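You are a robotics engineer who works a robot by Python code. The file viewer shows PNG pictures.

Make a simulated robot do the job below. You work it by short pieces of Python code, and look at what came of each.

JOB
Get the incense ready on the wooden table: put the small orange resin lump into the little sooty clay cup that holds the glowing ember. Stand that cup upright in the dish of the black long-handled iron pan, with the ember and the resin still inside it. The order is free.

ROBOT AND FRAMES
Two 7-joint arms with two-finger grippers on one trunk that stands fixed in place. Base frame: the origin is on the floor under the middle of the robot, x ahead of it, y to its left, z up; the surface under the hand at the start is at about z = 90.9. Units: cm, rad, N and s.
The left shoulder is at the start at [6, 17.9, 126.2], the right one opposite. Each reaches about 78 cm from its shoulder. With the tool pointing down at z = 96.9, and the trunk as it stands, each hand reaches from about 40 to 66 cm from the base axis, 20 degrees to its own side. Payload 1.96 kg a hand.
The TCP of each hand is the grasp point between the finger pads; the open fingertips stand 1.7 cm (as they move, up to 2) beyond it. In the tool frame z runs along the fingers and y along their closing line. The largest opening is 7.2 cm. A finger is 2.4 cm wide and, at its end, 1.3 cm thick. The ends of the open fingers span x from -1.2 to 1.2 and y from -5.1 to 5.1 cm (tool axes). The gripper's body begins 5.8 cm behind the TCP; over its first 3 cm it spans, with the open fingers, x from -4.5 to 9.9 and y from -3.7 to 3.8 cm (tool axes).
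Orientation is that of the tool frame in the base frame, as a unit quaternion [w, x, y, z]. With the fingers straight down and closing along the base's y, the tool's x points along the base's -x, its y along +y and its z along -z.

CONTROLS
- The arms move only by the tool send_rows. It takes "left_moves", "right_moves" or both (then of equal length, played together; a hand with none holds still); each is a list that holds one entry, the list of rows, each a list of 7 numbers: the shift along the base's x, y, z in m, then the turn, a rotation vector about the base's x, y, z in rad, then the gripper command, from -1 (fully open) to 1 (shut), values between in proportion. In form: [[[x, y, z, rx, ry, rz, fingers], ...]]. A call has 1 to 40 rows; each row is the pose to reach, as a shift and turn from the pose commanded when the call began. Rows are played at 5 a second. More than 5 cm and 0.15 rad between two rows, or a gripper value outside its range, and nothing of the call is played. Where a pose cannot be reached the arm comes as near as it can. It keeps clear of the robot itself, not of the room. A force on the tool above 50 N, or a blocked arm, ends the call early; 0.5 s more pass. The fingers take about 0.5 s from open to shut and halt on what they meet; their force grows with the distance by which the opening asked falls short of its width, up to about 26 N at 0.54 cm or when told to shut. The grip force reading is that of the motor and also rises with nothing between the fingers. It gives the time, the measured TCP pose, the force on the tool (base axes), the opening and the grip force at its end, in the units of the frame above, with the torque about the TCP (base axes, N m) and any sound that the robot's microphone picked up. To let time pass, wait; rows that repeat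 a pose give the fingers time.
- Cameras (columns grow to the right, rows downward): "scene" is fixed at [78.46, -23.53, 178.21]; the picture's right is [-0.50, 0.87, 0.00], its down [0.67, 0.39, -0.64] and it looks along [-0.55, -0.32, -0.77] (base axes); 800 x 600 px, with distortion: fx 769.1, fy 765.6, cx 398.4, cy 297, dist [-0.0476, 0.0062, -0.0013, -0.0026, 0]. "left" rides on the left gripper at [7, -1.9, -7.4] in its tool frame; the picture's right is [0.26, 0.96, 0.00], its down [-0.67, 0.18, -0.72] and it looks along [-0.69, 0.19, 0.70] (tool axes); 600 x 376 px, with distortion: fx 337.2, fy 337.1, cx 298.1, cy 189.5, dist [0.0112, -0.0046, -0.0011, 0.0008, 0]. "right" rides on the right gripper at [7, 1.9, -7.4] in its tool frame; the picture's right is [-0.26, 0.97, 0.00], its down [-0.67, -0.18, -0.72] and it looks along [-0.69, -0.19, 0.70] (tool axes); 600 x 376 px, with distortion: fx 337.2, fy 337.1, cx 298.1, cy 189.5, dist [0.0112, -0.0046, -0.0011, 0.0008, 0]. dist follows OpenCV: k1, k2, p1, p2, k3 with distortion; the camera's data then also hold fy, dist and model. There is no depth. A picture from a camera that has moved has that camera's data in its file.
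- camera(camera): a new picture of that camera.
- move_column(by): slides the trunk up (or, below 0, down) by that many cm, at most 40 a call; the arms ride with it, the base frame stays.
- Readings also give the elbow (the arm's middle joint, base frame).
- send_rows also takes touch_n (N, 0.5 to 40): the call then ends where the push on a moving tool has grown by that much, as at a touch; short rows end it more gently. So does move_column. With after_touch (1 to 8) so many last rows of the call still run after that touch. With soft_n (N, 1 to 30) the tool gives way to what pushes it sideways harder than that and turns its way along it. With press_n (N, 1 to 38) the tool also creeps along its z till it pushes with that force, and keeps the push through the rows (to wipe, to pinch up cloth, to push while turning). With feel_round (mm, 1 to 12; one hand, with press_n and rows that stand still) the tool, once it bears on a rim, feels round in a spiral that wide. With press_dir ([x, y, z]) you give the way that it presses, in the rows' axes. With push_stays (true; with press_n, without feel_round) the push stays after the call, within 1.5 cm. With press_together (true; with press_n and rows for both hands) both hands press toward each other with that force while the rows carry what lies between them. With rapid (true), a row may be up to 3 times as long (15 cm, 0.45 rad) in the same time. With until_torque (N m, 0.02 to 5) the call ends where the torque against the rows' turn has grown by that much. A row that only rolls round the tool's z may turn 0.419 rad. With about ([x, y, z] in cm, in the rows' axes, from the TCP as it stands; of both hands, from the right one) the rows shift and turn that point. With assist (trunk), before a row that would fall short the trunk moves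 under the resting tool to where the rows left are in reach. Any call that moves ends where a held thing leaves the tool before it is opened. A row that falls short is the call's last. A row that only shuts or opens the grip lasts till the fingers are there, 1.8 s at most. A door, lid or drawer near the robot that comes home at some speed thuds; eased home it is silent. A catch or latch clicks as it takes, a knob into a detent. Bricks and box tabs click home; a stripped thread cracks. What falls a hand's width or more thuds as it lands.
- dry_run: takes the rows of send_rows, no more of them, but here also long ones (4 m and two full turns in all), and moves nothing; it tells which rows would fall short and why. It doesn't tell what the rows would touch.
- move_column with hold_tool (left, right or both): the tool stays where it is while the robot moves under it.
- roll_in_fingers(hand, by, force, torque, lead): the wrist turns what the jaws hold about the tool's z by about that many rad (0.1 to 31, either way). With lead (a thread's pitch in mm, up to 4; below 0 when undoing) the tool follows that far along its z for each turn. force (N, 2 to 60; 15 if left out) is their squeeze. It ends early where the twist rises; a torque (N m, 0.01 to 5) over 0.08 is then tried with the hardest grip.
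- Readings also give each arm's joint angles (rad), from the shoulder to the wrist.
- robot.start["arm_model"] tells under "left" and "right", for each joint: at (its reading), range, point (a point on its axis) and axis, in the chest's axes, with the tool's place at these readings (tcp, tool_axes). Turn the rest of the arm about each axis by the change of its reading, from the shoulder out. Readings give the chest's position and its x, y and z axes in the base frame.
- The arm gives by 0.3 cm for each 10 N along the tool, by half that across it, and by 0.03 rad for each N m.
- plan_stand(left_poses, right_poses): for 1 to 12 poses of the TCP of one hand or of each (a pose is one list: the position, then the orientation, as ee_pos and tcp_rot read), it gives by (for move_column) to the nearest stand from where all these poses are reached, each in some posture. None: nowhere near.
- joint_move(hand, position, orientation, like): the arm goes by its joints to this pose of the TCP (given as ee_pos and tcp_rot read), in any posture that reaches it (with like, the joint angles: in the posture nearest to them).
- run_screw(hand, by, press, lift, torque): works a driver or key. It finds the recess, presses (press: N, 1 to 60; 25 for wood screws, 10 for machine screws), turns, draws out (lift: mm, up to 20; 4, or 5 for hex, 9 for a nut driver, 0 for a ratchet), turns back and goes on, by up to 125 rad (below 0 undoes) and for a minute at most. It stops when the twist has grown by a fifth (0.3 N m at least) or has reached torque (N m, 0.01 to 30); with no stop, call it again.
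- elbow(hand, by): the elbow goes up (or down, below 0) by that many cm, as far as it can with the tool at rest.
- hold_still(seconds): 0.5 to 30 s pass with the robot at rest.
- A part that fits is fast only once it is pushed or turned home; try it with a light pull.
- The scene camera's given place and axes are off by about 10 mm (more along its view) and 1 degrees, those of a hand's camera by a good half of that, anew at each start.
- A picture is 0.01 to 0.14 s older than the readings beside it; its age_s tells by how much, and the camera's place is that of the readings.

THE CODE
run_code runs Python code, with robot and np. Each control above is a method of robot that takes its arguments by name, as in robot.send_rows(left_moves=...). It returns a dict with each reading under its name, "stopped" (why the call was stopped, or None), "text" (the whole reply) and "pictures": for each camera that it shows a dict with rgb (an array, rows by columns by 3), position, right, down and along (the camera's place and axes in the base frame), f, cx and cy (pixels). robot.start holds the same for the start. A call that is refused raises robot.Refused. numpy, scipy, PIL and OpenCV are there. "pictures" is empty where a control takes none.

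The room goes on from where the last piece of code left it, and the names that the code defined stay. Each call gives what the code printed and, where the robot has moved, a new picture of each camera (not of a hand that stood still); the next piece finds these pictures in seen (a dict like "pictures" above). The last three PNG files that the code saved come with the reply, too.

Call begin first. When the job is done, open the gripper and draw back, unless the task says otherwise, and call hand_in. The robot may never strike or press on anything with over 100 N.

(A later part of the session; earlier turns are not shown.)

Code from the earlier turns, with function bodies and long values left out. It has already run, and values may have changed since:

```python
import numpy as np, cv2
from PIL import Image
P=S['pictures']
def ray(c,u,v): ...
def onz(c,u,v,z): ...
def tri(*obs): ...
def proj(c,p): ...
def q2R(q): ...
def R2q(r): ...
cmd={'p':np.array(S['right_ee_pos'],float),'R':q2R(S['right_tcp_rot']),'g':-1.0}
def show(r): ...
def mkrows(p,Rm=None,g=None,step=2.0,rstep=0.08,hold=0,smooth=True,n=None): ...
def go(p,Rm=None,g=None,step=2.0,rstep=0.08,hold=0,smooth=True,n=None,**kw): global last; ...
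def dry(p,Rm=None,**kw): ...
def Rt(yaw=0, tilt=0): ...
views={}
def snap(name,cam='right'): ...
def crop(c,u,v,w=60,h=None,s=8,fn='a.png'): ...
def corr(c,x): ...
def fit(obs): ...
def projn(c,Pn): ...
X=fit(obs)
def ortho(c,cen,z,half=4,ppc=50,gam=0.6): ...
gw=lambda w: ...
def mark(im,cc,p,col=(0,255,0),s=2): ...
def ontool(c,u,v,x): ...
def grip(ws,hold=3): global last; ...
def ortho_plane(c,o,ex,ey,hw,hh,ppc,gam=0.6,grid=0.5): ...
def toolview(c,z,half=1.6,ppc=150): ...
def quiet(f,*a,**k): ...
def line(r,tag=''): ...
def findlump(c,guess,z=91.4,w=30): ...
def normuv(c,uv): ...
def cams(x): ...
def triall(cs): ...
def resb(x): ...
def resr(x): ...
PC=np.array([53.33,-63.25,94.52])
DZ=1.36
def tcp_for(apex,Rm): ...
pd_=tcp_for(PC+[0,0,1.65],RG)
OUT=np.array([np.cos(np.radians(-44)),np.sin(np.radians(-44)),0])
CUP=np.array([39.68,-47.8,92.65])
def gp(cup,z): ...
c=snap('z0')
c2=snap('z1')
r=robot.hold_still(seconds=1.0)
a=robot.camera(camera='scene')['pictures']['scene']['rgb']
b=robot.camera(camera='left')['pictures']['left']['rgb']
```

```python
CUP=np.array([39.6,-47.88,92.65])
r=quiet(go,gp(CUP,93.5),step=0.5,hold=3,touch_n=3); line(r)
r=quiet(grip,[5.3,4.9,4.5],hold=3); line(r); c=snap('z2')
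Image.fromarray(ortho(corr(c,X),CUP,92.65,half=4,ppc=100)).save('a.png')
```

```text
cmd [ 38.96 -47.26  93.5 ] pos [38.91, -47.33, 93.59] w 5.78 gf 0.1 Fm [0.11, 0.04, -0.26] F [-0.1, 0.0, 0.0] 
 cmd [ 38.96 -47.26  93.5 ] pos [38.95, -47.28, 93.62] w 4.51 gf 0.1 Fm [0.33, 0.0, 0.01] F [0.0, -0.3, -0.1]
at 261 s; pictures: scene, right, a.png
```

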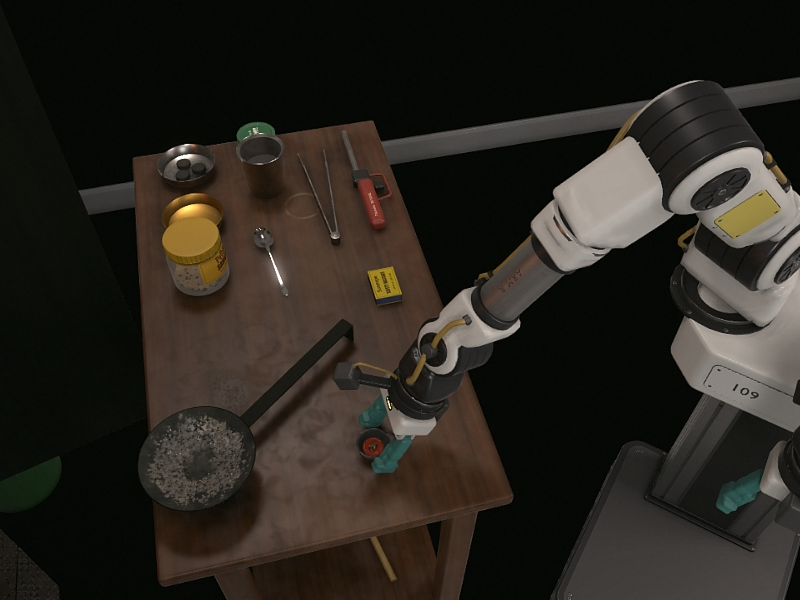

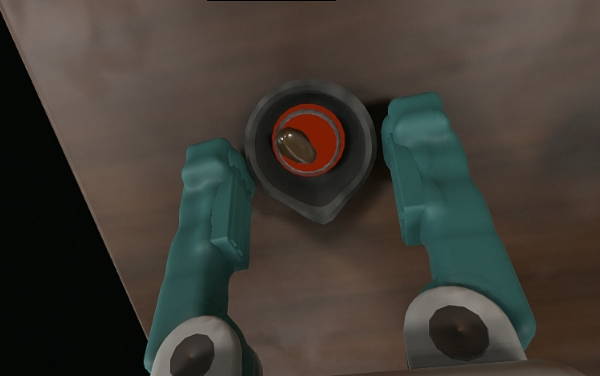

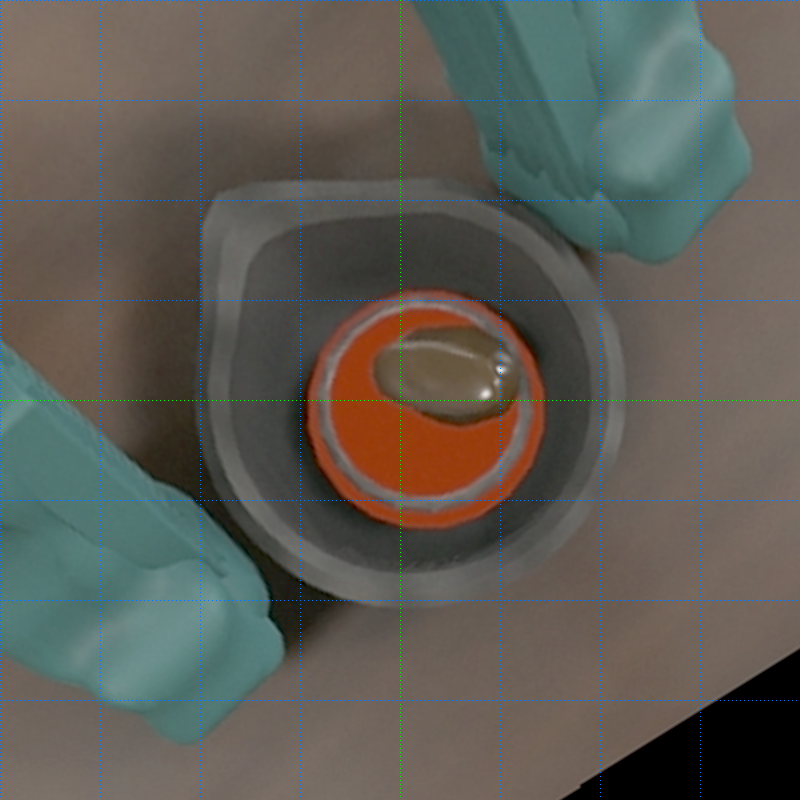

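```python
SIDE=np.array([np.cos(np.radians(46)),np.sin(np.radians(46)),0])
r=quiet(go,cmd['p']+0.15*OUT+0.05*SIDE+[0,0,-0.12],n=3,hold=3); line(r)
r=quiet(grip,[4.0],hold=5); line(r); c=snap('z3')
Image.fromarray(ortho(corr(c,X),CUP,92.65,half=4,ppc=100)).save('a.png')
```

```text
cmd [ 39.1  -47.33  93.38] pos [39.06, -47.27, 93.46] w 4.51 gf 0.1 Fm [-0.1, 0.0, -0.13] F [0.6, 0.5, -0.2] 
 cmd [ 39.1  -47.33  93.38] pos [39.08, -47.26, 93.44] w 4.14 gf 5.6 Fm [0.03, -0.21, 0.22] F [0.4, 0.8, 1.0]
at 264 s; pictures: scene, right, a.png
```

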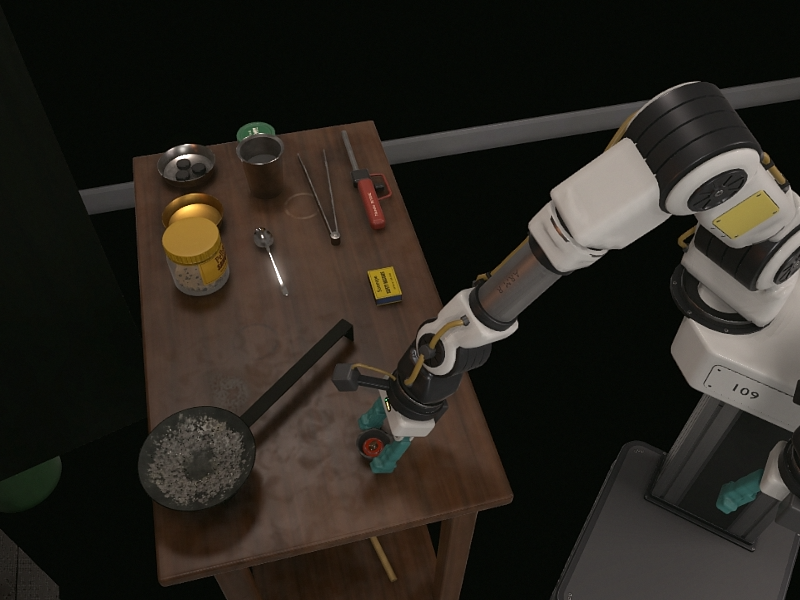

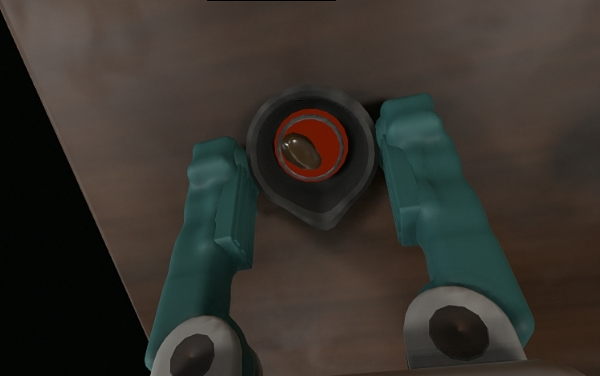

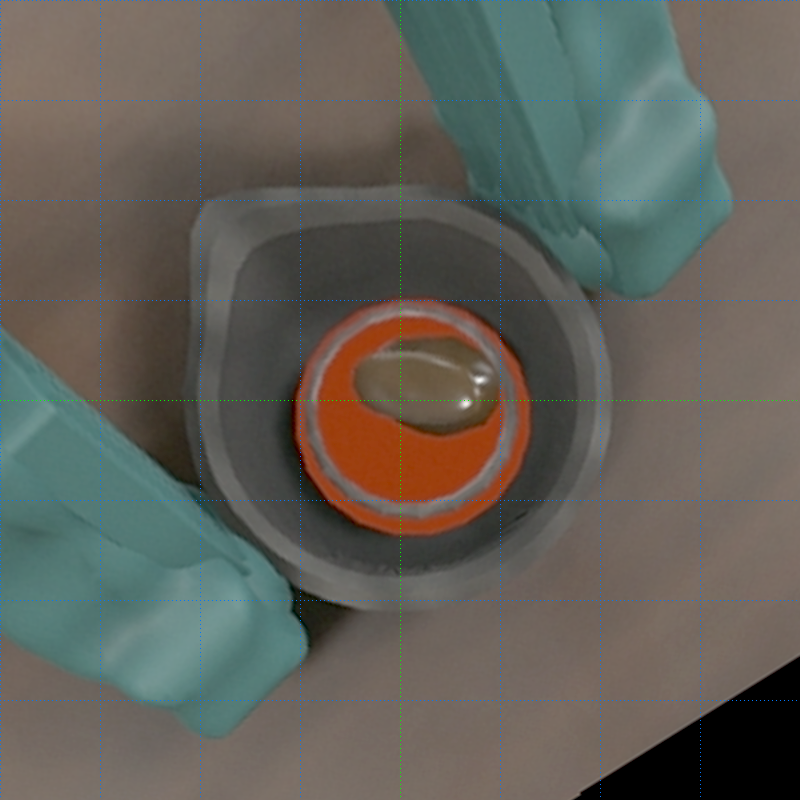

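```python
ZG=cmd['p'].copy()
def cupcrop(c): return cv2.resize((255*(c['rgb'][60:250,215:405]/255.)**0.6).astype(np.uint8),None,fx=2.4,fy=2.4,interpolation=cv2.INTER_CUBIC)
ims=[cupcrop(views['z3'])]
r=quiet(go,ZG+[0,0,0.5],n=8,hold=4); line(r); ims.append(cupcrop(snap('z4')))
if not r['stopped']:
    r=quiet(go,ZG+[0,0,0.7]+2*OUT,n=10,hold=6); line(r); ims.append(cupcrop(snap('z5')))
Image.fromarray(np.hstack(ims)).save('a.png')
```

```text
cmd [ 39.1  -47.33  93.88] pos [39.0, -47.41, 93.93] w 4.14 gf 5.0 Fm [-0.2, 0.04, -0.4] F [0.1, -0.4, -0.6] 
 cmd [ 40.54 -48.72  94.08] pos [40.54, -48.91, 94.13] w 4.14 gf 5.3 Fm [0.09, 0.12, -0.25] F [0.4, 0.2, -1.3]
at 270 s; pictures: scene, right, a.png
```

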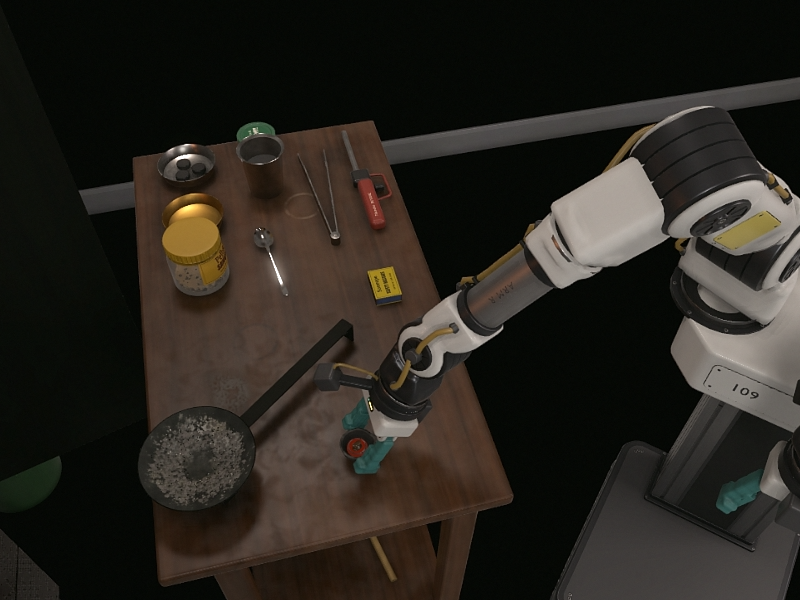

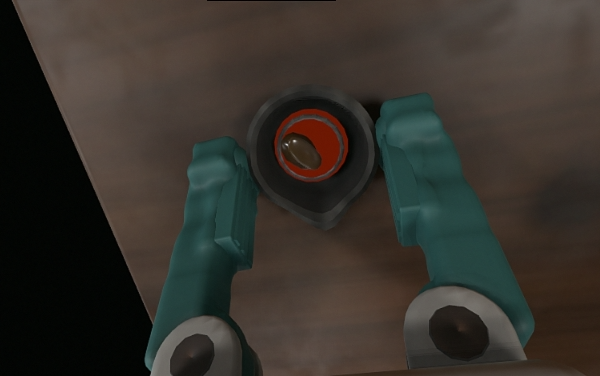

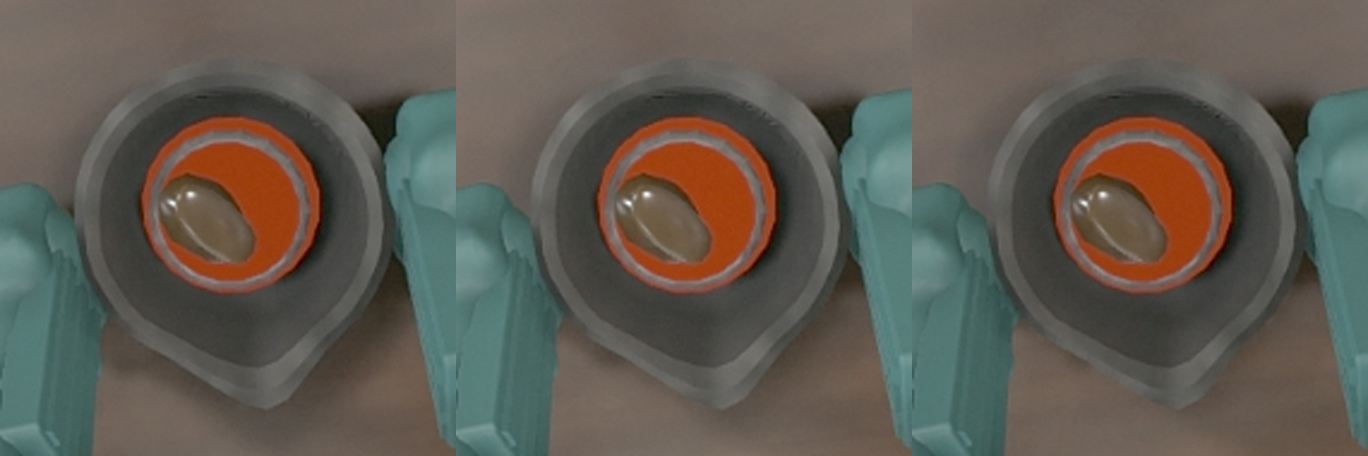

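```python
TG=ZG+np.r_[(PC-CUP)[:2],3.9]; print(TG)
ims=[]
for p in (ZG+6*OUT+[0,0,1.5],ZG+7.5*OUT+[0,0,7.3],TG+[0,0,3.4]):
    r=quiet(go,p,step=0.6,hold=2); line(r); ims.append(cupcrop(snap('z6')))
    if r['stopped']: break
c=views['z6']
Image.fromarray(np.hstack(ims)).save('a.png')
Image.fromarray(np.hstack([ortho(corr(c,X),PC,z,half=8,ppc=40) for z in (96.6,c['tcp'][2]-0.8)])).save('b.png')
```

```text
[ 52.83 -62.7   97.28]
 cmd [ 43.41 -51.49  94.88] pos [43.31, -51.51, 94.86] w 4.14 gf 6.0 Fm [-0.04, 0.08, -0.05] F [0.3, -0.7, 0.6] 
 cmd [ 44.49 -52.54 100.68] pos [44.5, -52.61, 100.73] w 4.14 gf 5.6 Fm [0.2, 0.23, -0.16] F [0.8, -0.9, -0.4] 
 cmd [ 52.83 -62.7  100.68] pos [52.69, -62.76, 100.62] w 4.14 gf 5.4 Fm [0.31, -0.07, -0.02] F [-0.6, -0.2, -0.8]
at 283 s; pictures: scene, right, a.png, b.png
```

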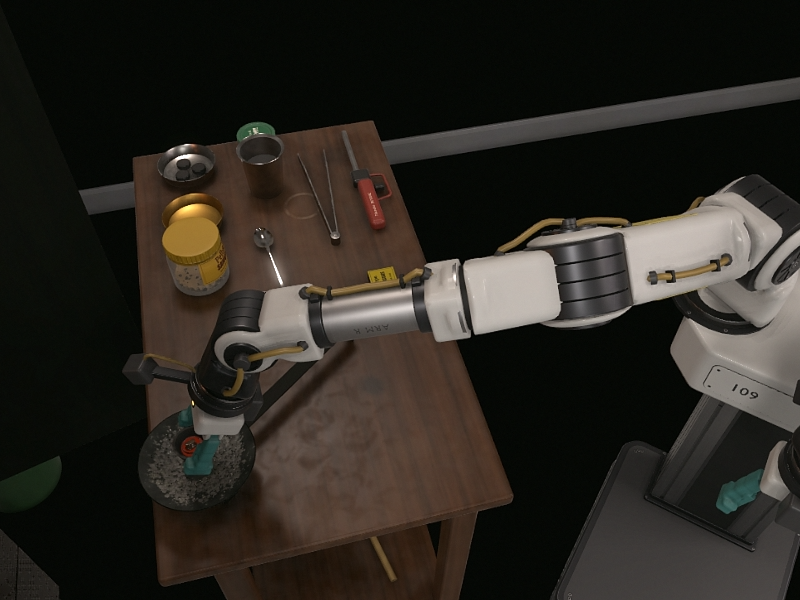

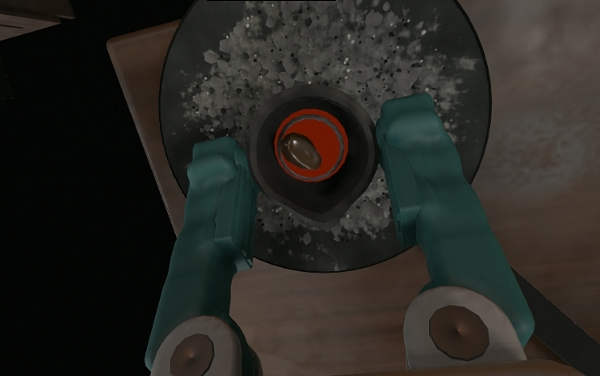

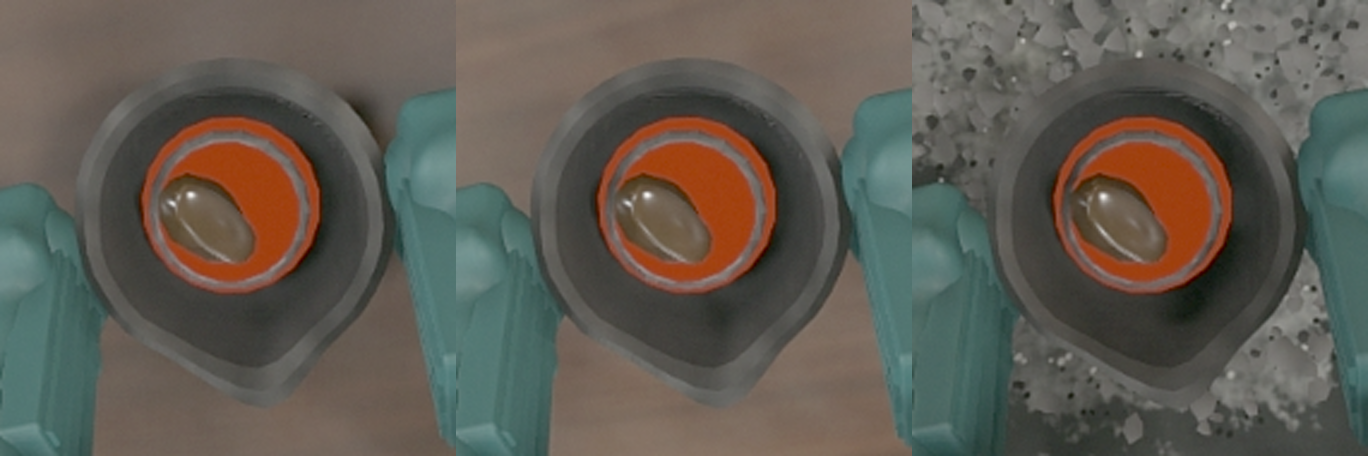

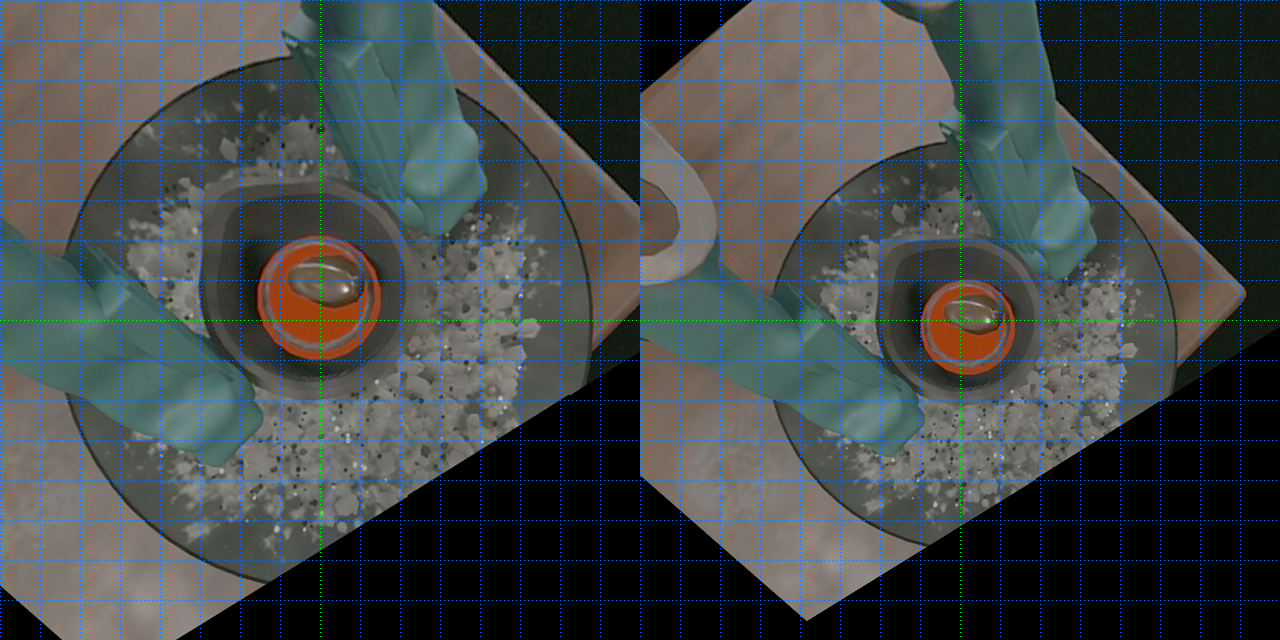

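```python
TG2=TG+[0.1,0.03,0]
r=quiet(go,TG2+[0,0,0.7],step=0.4,hold=2,touch_n=2.5); line(r)
ims=[cupcrop(snap('z7'))]
if not r['stopped']:
    r=quiet(go,TG2+[0,0,-0.45],n=24,smooth=False,touch_n=1.8); line(r)
r=robot.hold_still(seconds=1.0); last=r; line(r)
ims.append(cupcrop(snap('z8')))
Image.fromarray(np.hstack(ims)).save('a.png')
```

```text
cmd [ 52.93 -62.67  97.98] pos [52.89, -62.79, 98.0] w 4.14 gf 5.4 Fm [0.09, -0.38, 0.3] F [0.4, -0.3, -0.4] 
 cmd [ 52.91 -62.6   97.32] pos [52.91, -62.6, 97.32] w 4.07 gf 4.2 Fm None F [-0.4, -0.3, 0.2] stopped in row 17 (right hand): the force on the tool change
 cmd [ 52.91 -62.6   97.32] pos [52.92, -62.6, 97.35] w 4.07 gf 4.3 Fm [-0.12, 0.25, -0.29] F [-0.3, 1.3, 0.5]
at 291 s; pictures: scene, right, a.png
```

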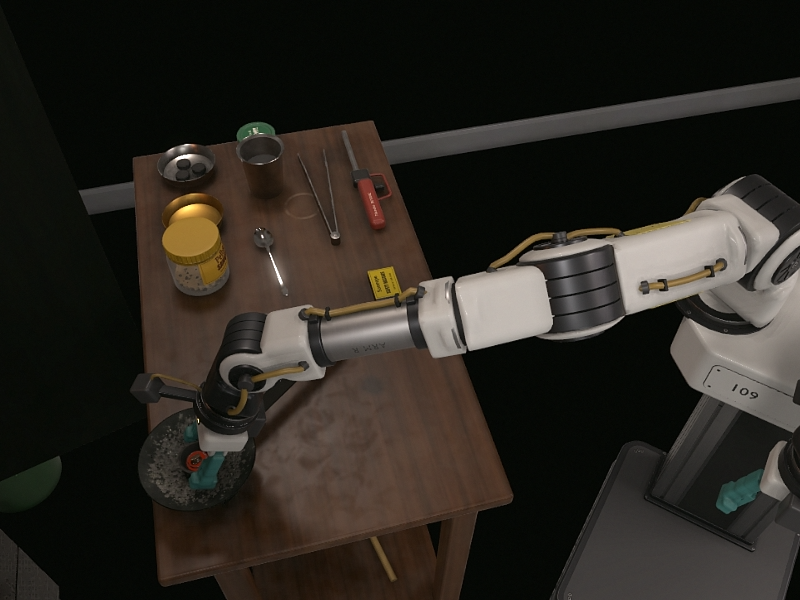

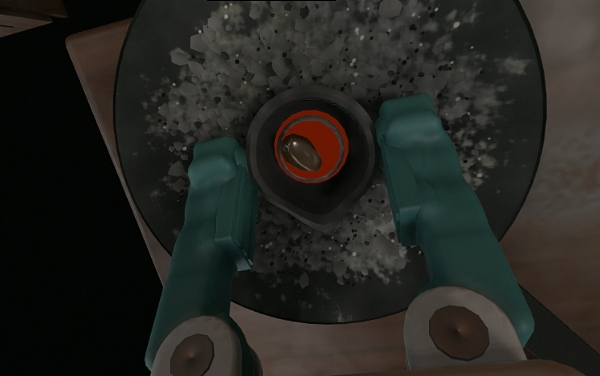

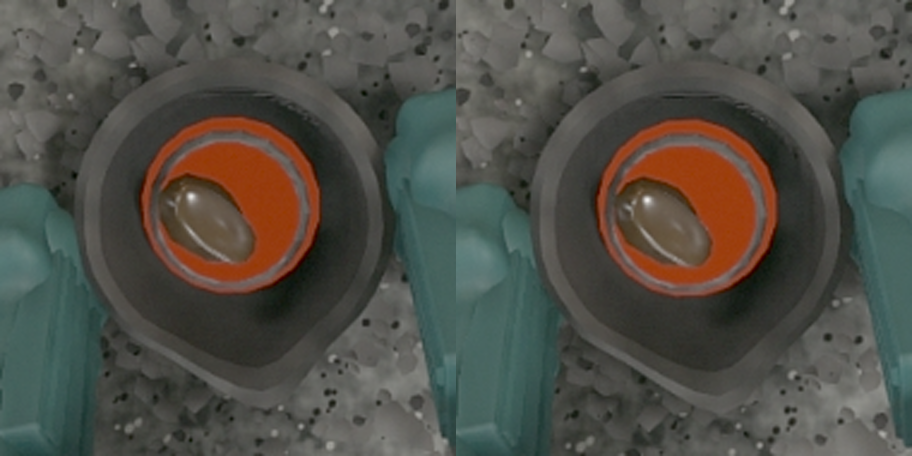

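```python
r=quiet(grip,[4.35],hold=4); line(r); ims=[cupcrop(snap('z9'))]
r=quiet(grip,[4.75],hold=4); line(r); ims.append(cupcrop(snap('z10')))
r=quiet(go,cmd['p']+[0,0,0.4],n=5,hold=1); line(r)
r=quiet(grip,[5.2,5.6],hold=2); line(r)
r=quiet(go,cmd['p']+[0,0,3.5],step=0.7,hold=2); line(r); ims.append(cupcrop(snap('z11')))
Image.fromarray(np.hstack(ims)).save('a.png')
```

```text
cmd [ 52.91 -62.6   97.32] pos [52.88, -62.62, 97.32] w 4.36 gf 0.0 Fm [-0.08, 0.04, -0.19] F [-0.3, -0.1, 0.3] 
 cmd [ 52.91 -62.6   97.32] pos [52.88, -62.6, 97.36] w 4.76 gf 0.0 Fm [-0.15, -0.08, 0.23] F [-0.4, 0.4, -0.4] 
 cmd [ 52.91 -62.6   97.72] pos [52.84, -62.9, 97.66] w 4.76 gf 0.1 Fm None F [-0.6, 0.6, -0.1] 
 cmd [ 52.91 -62.6   97.72] pos [52.81, -62.85, 97.65] w 5.64 gf 0.1 Fm [-0.18, 0.02, -0.05] F [-0.3, -0.4, 0.2] 
 cmd [ 52.91 -62.6  101.22] pos [52.98, -62.88, 101.32] w 5.64 gf 0.0 Fm [0.11, -0.27, 0.2] F [0.5, -0.1, 0.4]
at 298 s; pictures: scene, right, a.png
```

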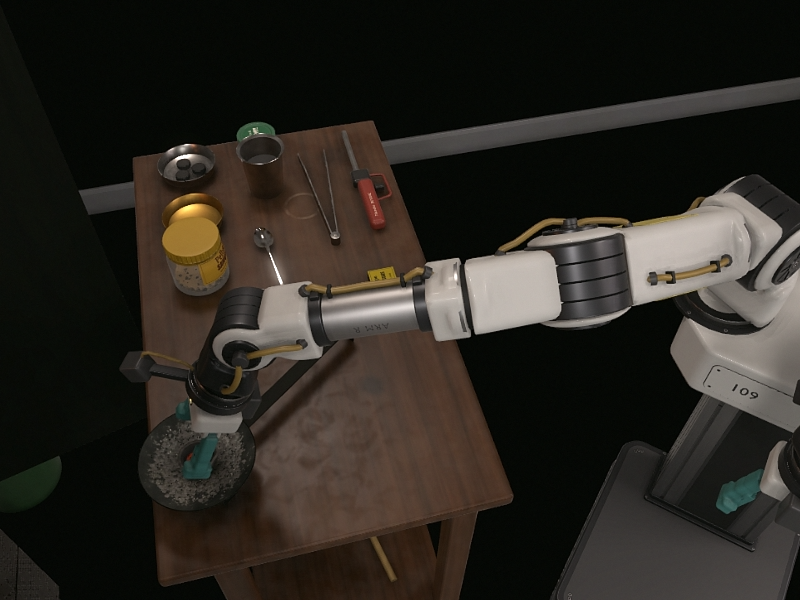

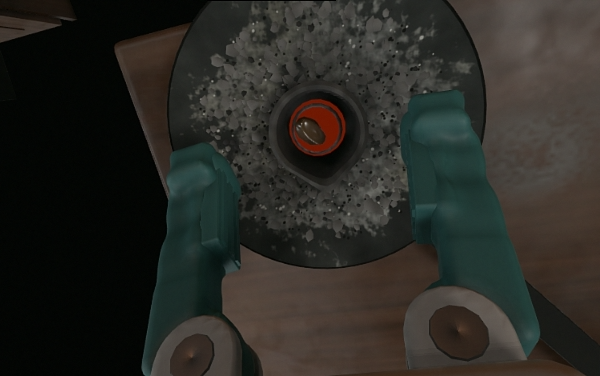

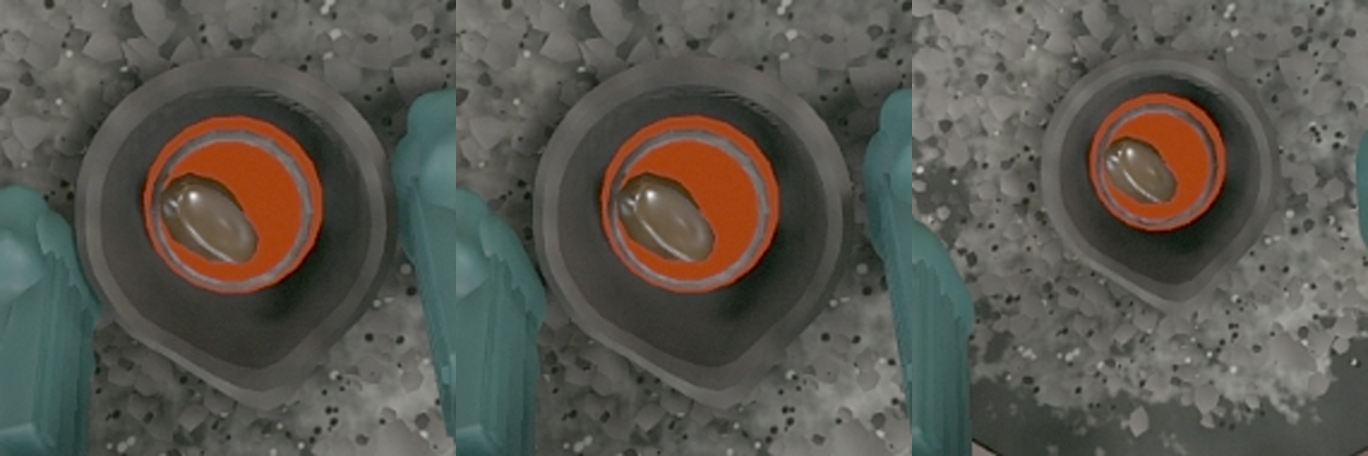

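```python
r=quiet(go,[50,-60,107],g=-1,step=2); line(r)
r=quiet(go,[38,-48,110],Rt(136,0),step=3,rstep=0.1); line(r)
r=quiet(go,[36,-46,110],Rt(46,0),step=3,rstep=0.14); line(r)
r=quiet(go,[41,-51,103],Rt(-44,-18),step=3,rstep=0.14,hold=3); line(r)
c=snap('end1'); u,v=proj(corr(c,X),PC+[0,0,1])
im=Image.fromarray((255*(c['rgb']/255.)**0.6).astype(np.uint8)).crop((int(u-110),int(v-70),int(u+110),int(v+70))).resize((1100,700),Image.BICUBIC).rotate(180); im.save('a.png')
r=quiet(go,[26,-38,116],Rt(-20,0),step=3,rstep=0.1,hold=2); line(r)
r=robot.hold_still(seconds=3); last=r
e=robot.camera(camera='scene')['pictures']['scene']['rgb']
Image.fromarray(np.hstack([cv2.resize(k[100:600,110:530],None,fx=1.6,fy=1.6,interpolation=cv2.INTER_CUBIC) for k in (P['scene']['rgb'],e)])).save('b.png')
```

```text
cmd [ 50. -60. 107.] pos [50.04, -60.03, 107.02] w 7.21 gf 0.0 Fm None F [-0.9, 0.2, -0.6] 
 cmd [ 38. -48. 110.] pos [37.96, -48.28, 109.96] w 7.21 gf 0.0 Fm None F [0.3, -0.1, 0.4] 
 cmd [ 36. -46. 110.] pos [36.01, -46.13, 110.11] w 7.21 gf 0.1 Fm None F [1.0, 0.9, 0.4] 
 cmd [ 41. -51. 103.] pos [41.01, -51.08, 103.03] w 7.21 gf 0.1 Fm [-0.09, 0.06, -0.07] F [0.2, -0.8, 0.2] 
 cmd [ 26. -38. 116.] pos [25.98, -38.04, 115.98] w 7.21 gf 0.1 Fm [0.02, 0.26, 0.24] F [-0.8, -0.4, -0.4]
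at 316 s; pictures: scene, right, a.png, b.png
```

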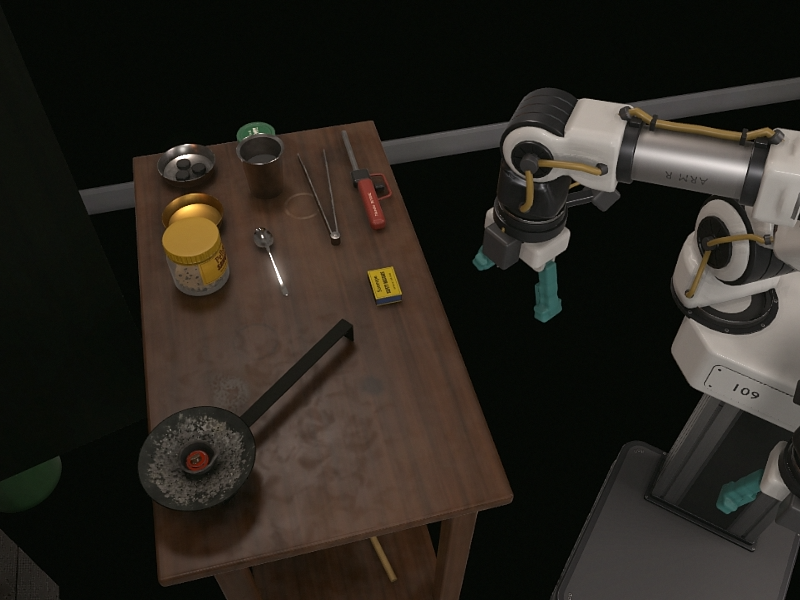

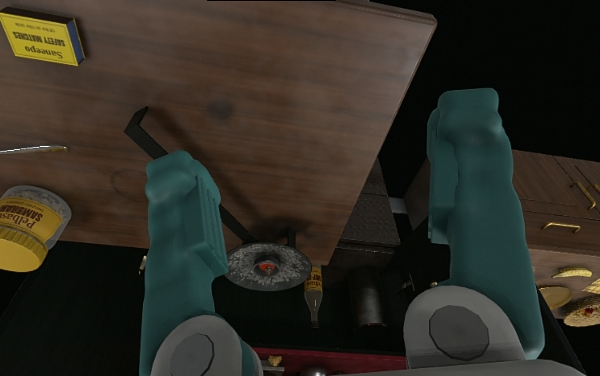

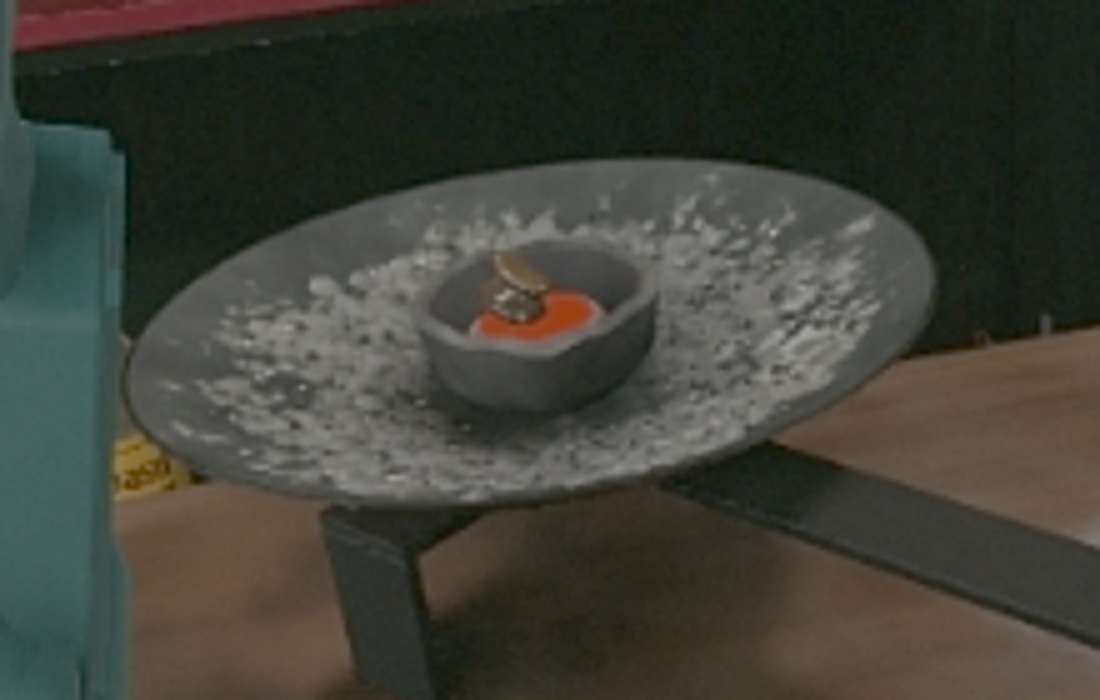

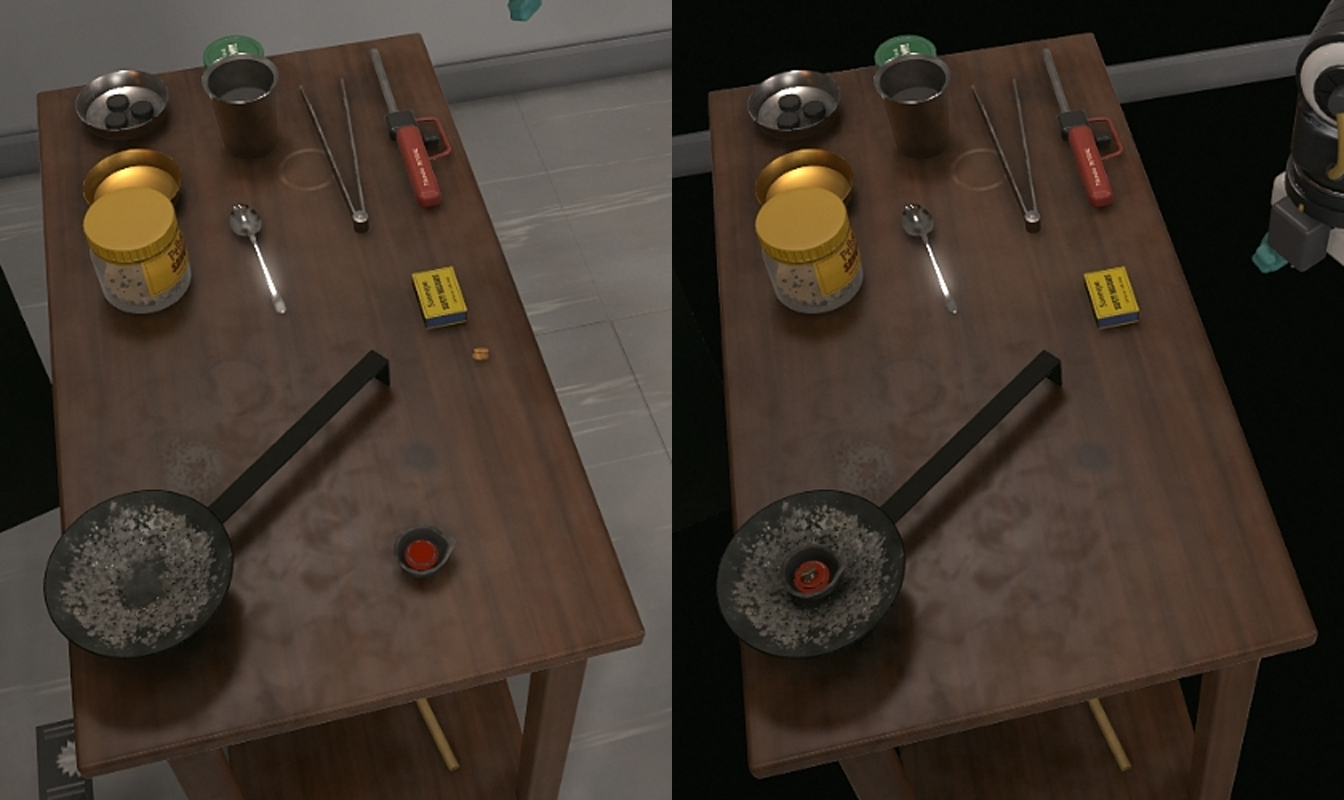

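Request:
hand_in()

```text
Handed in.
```

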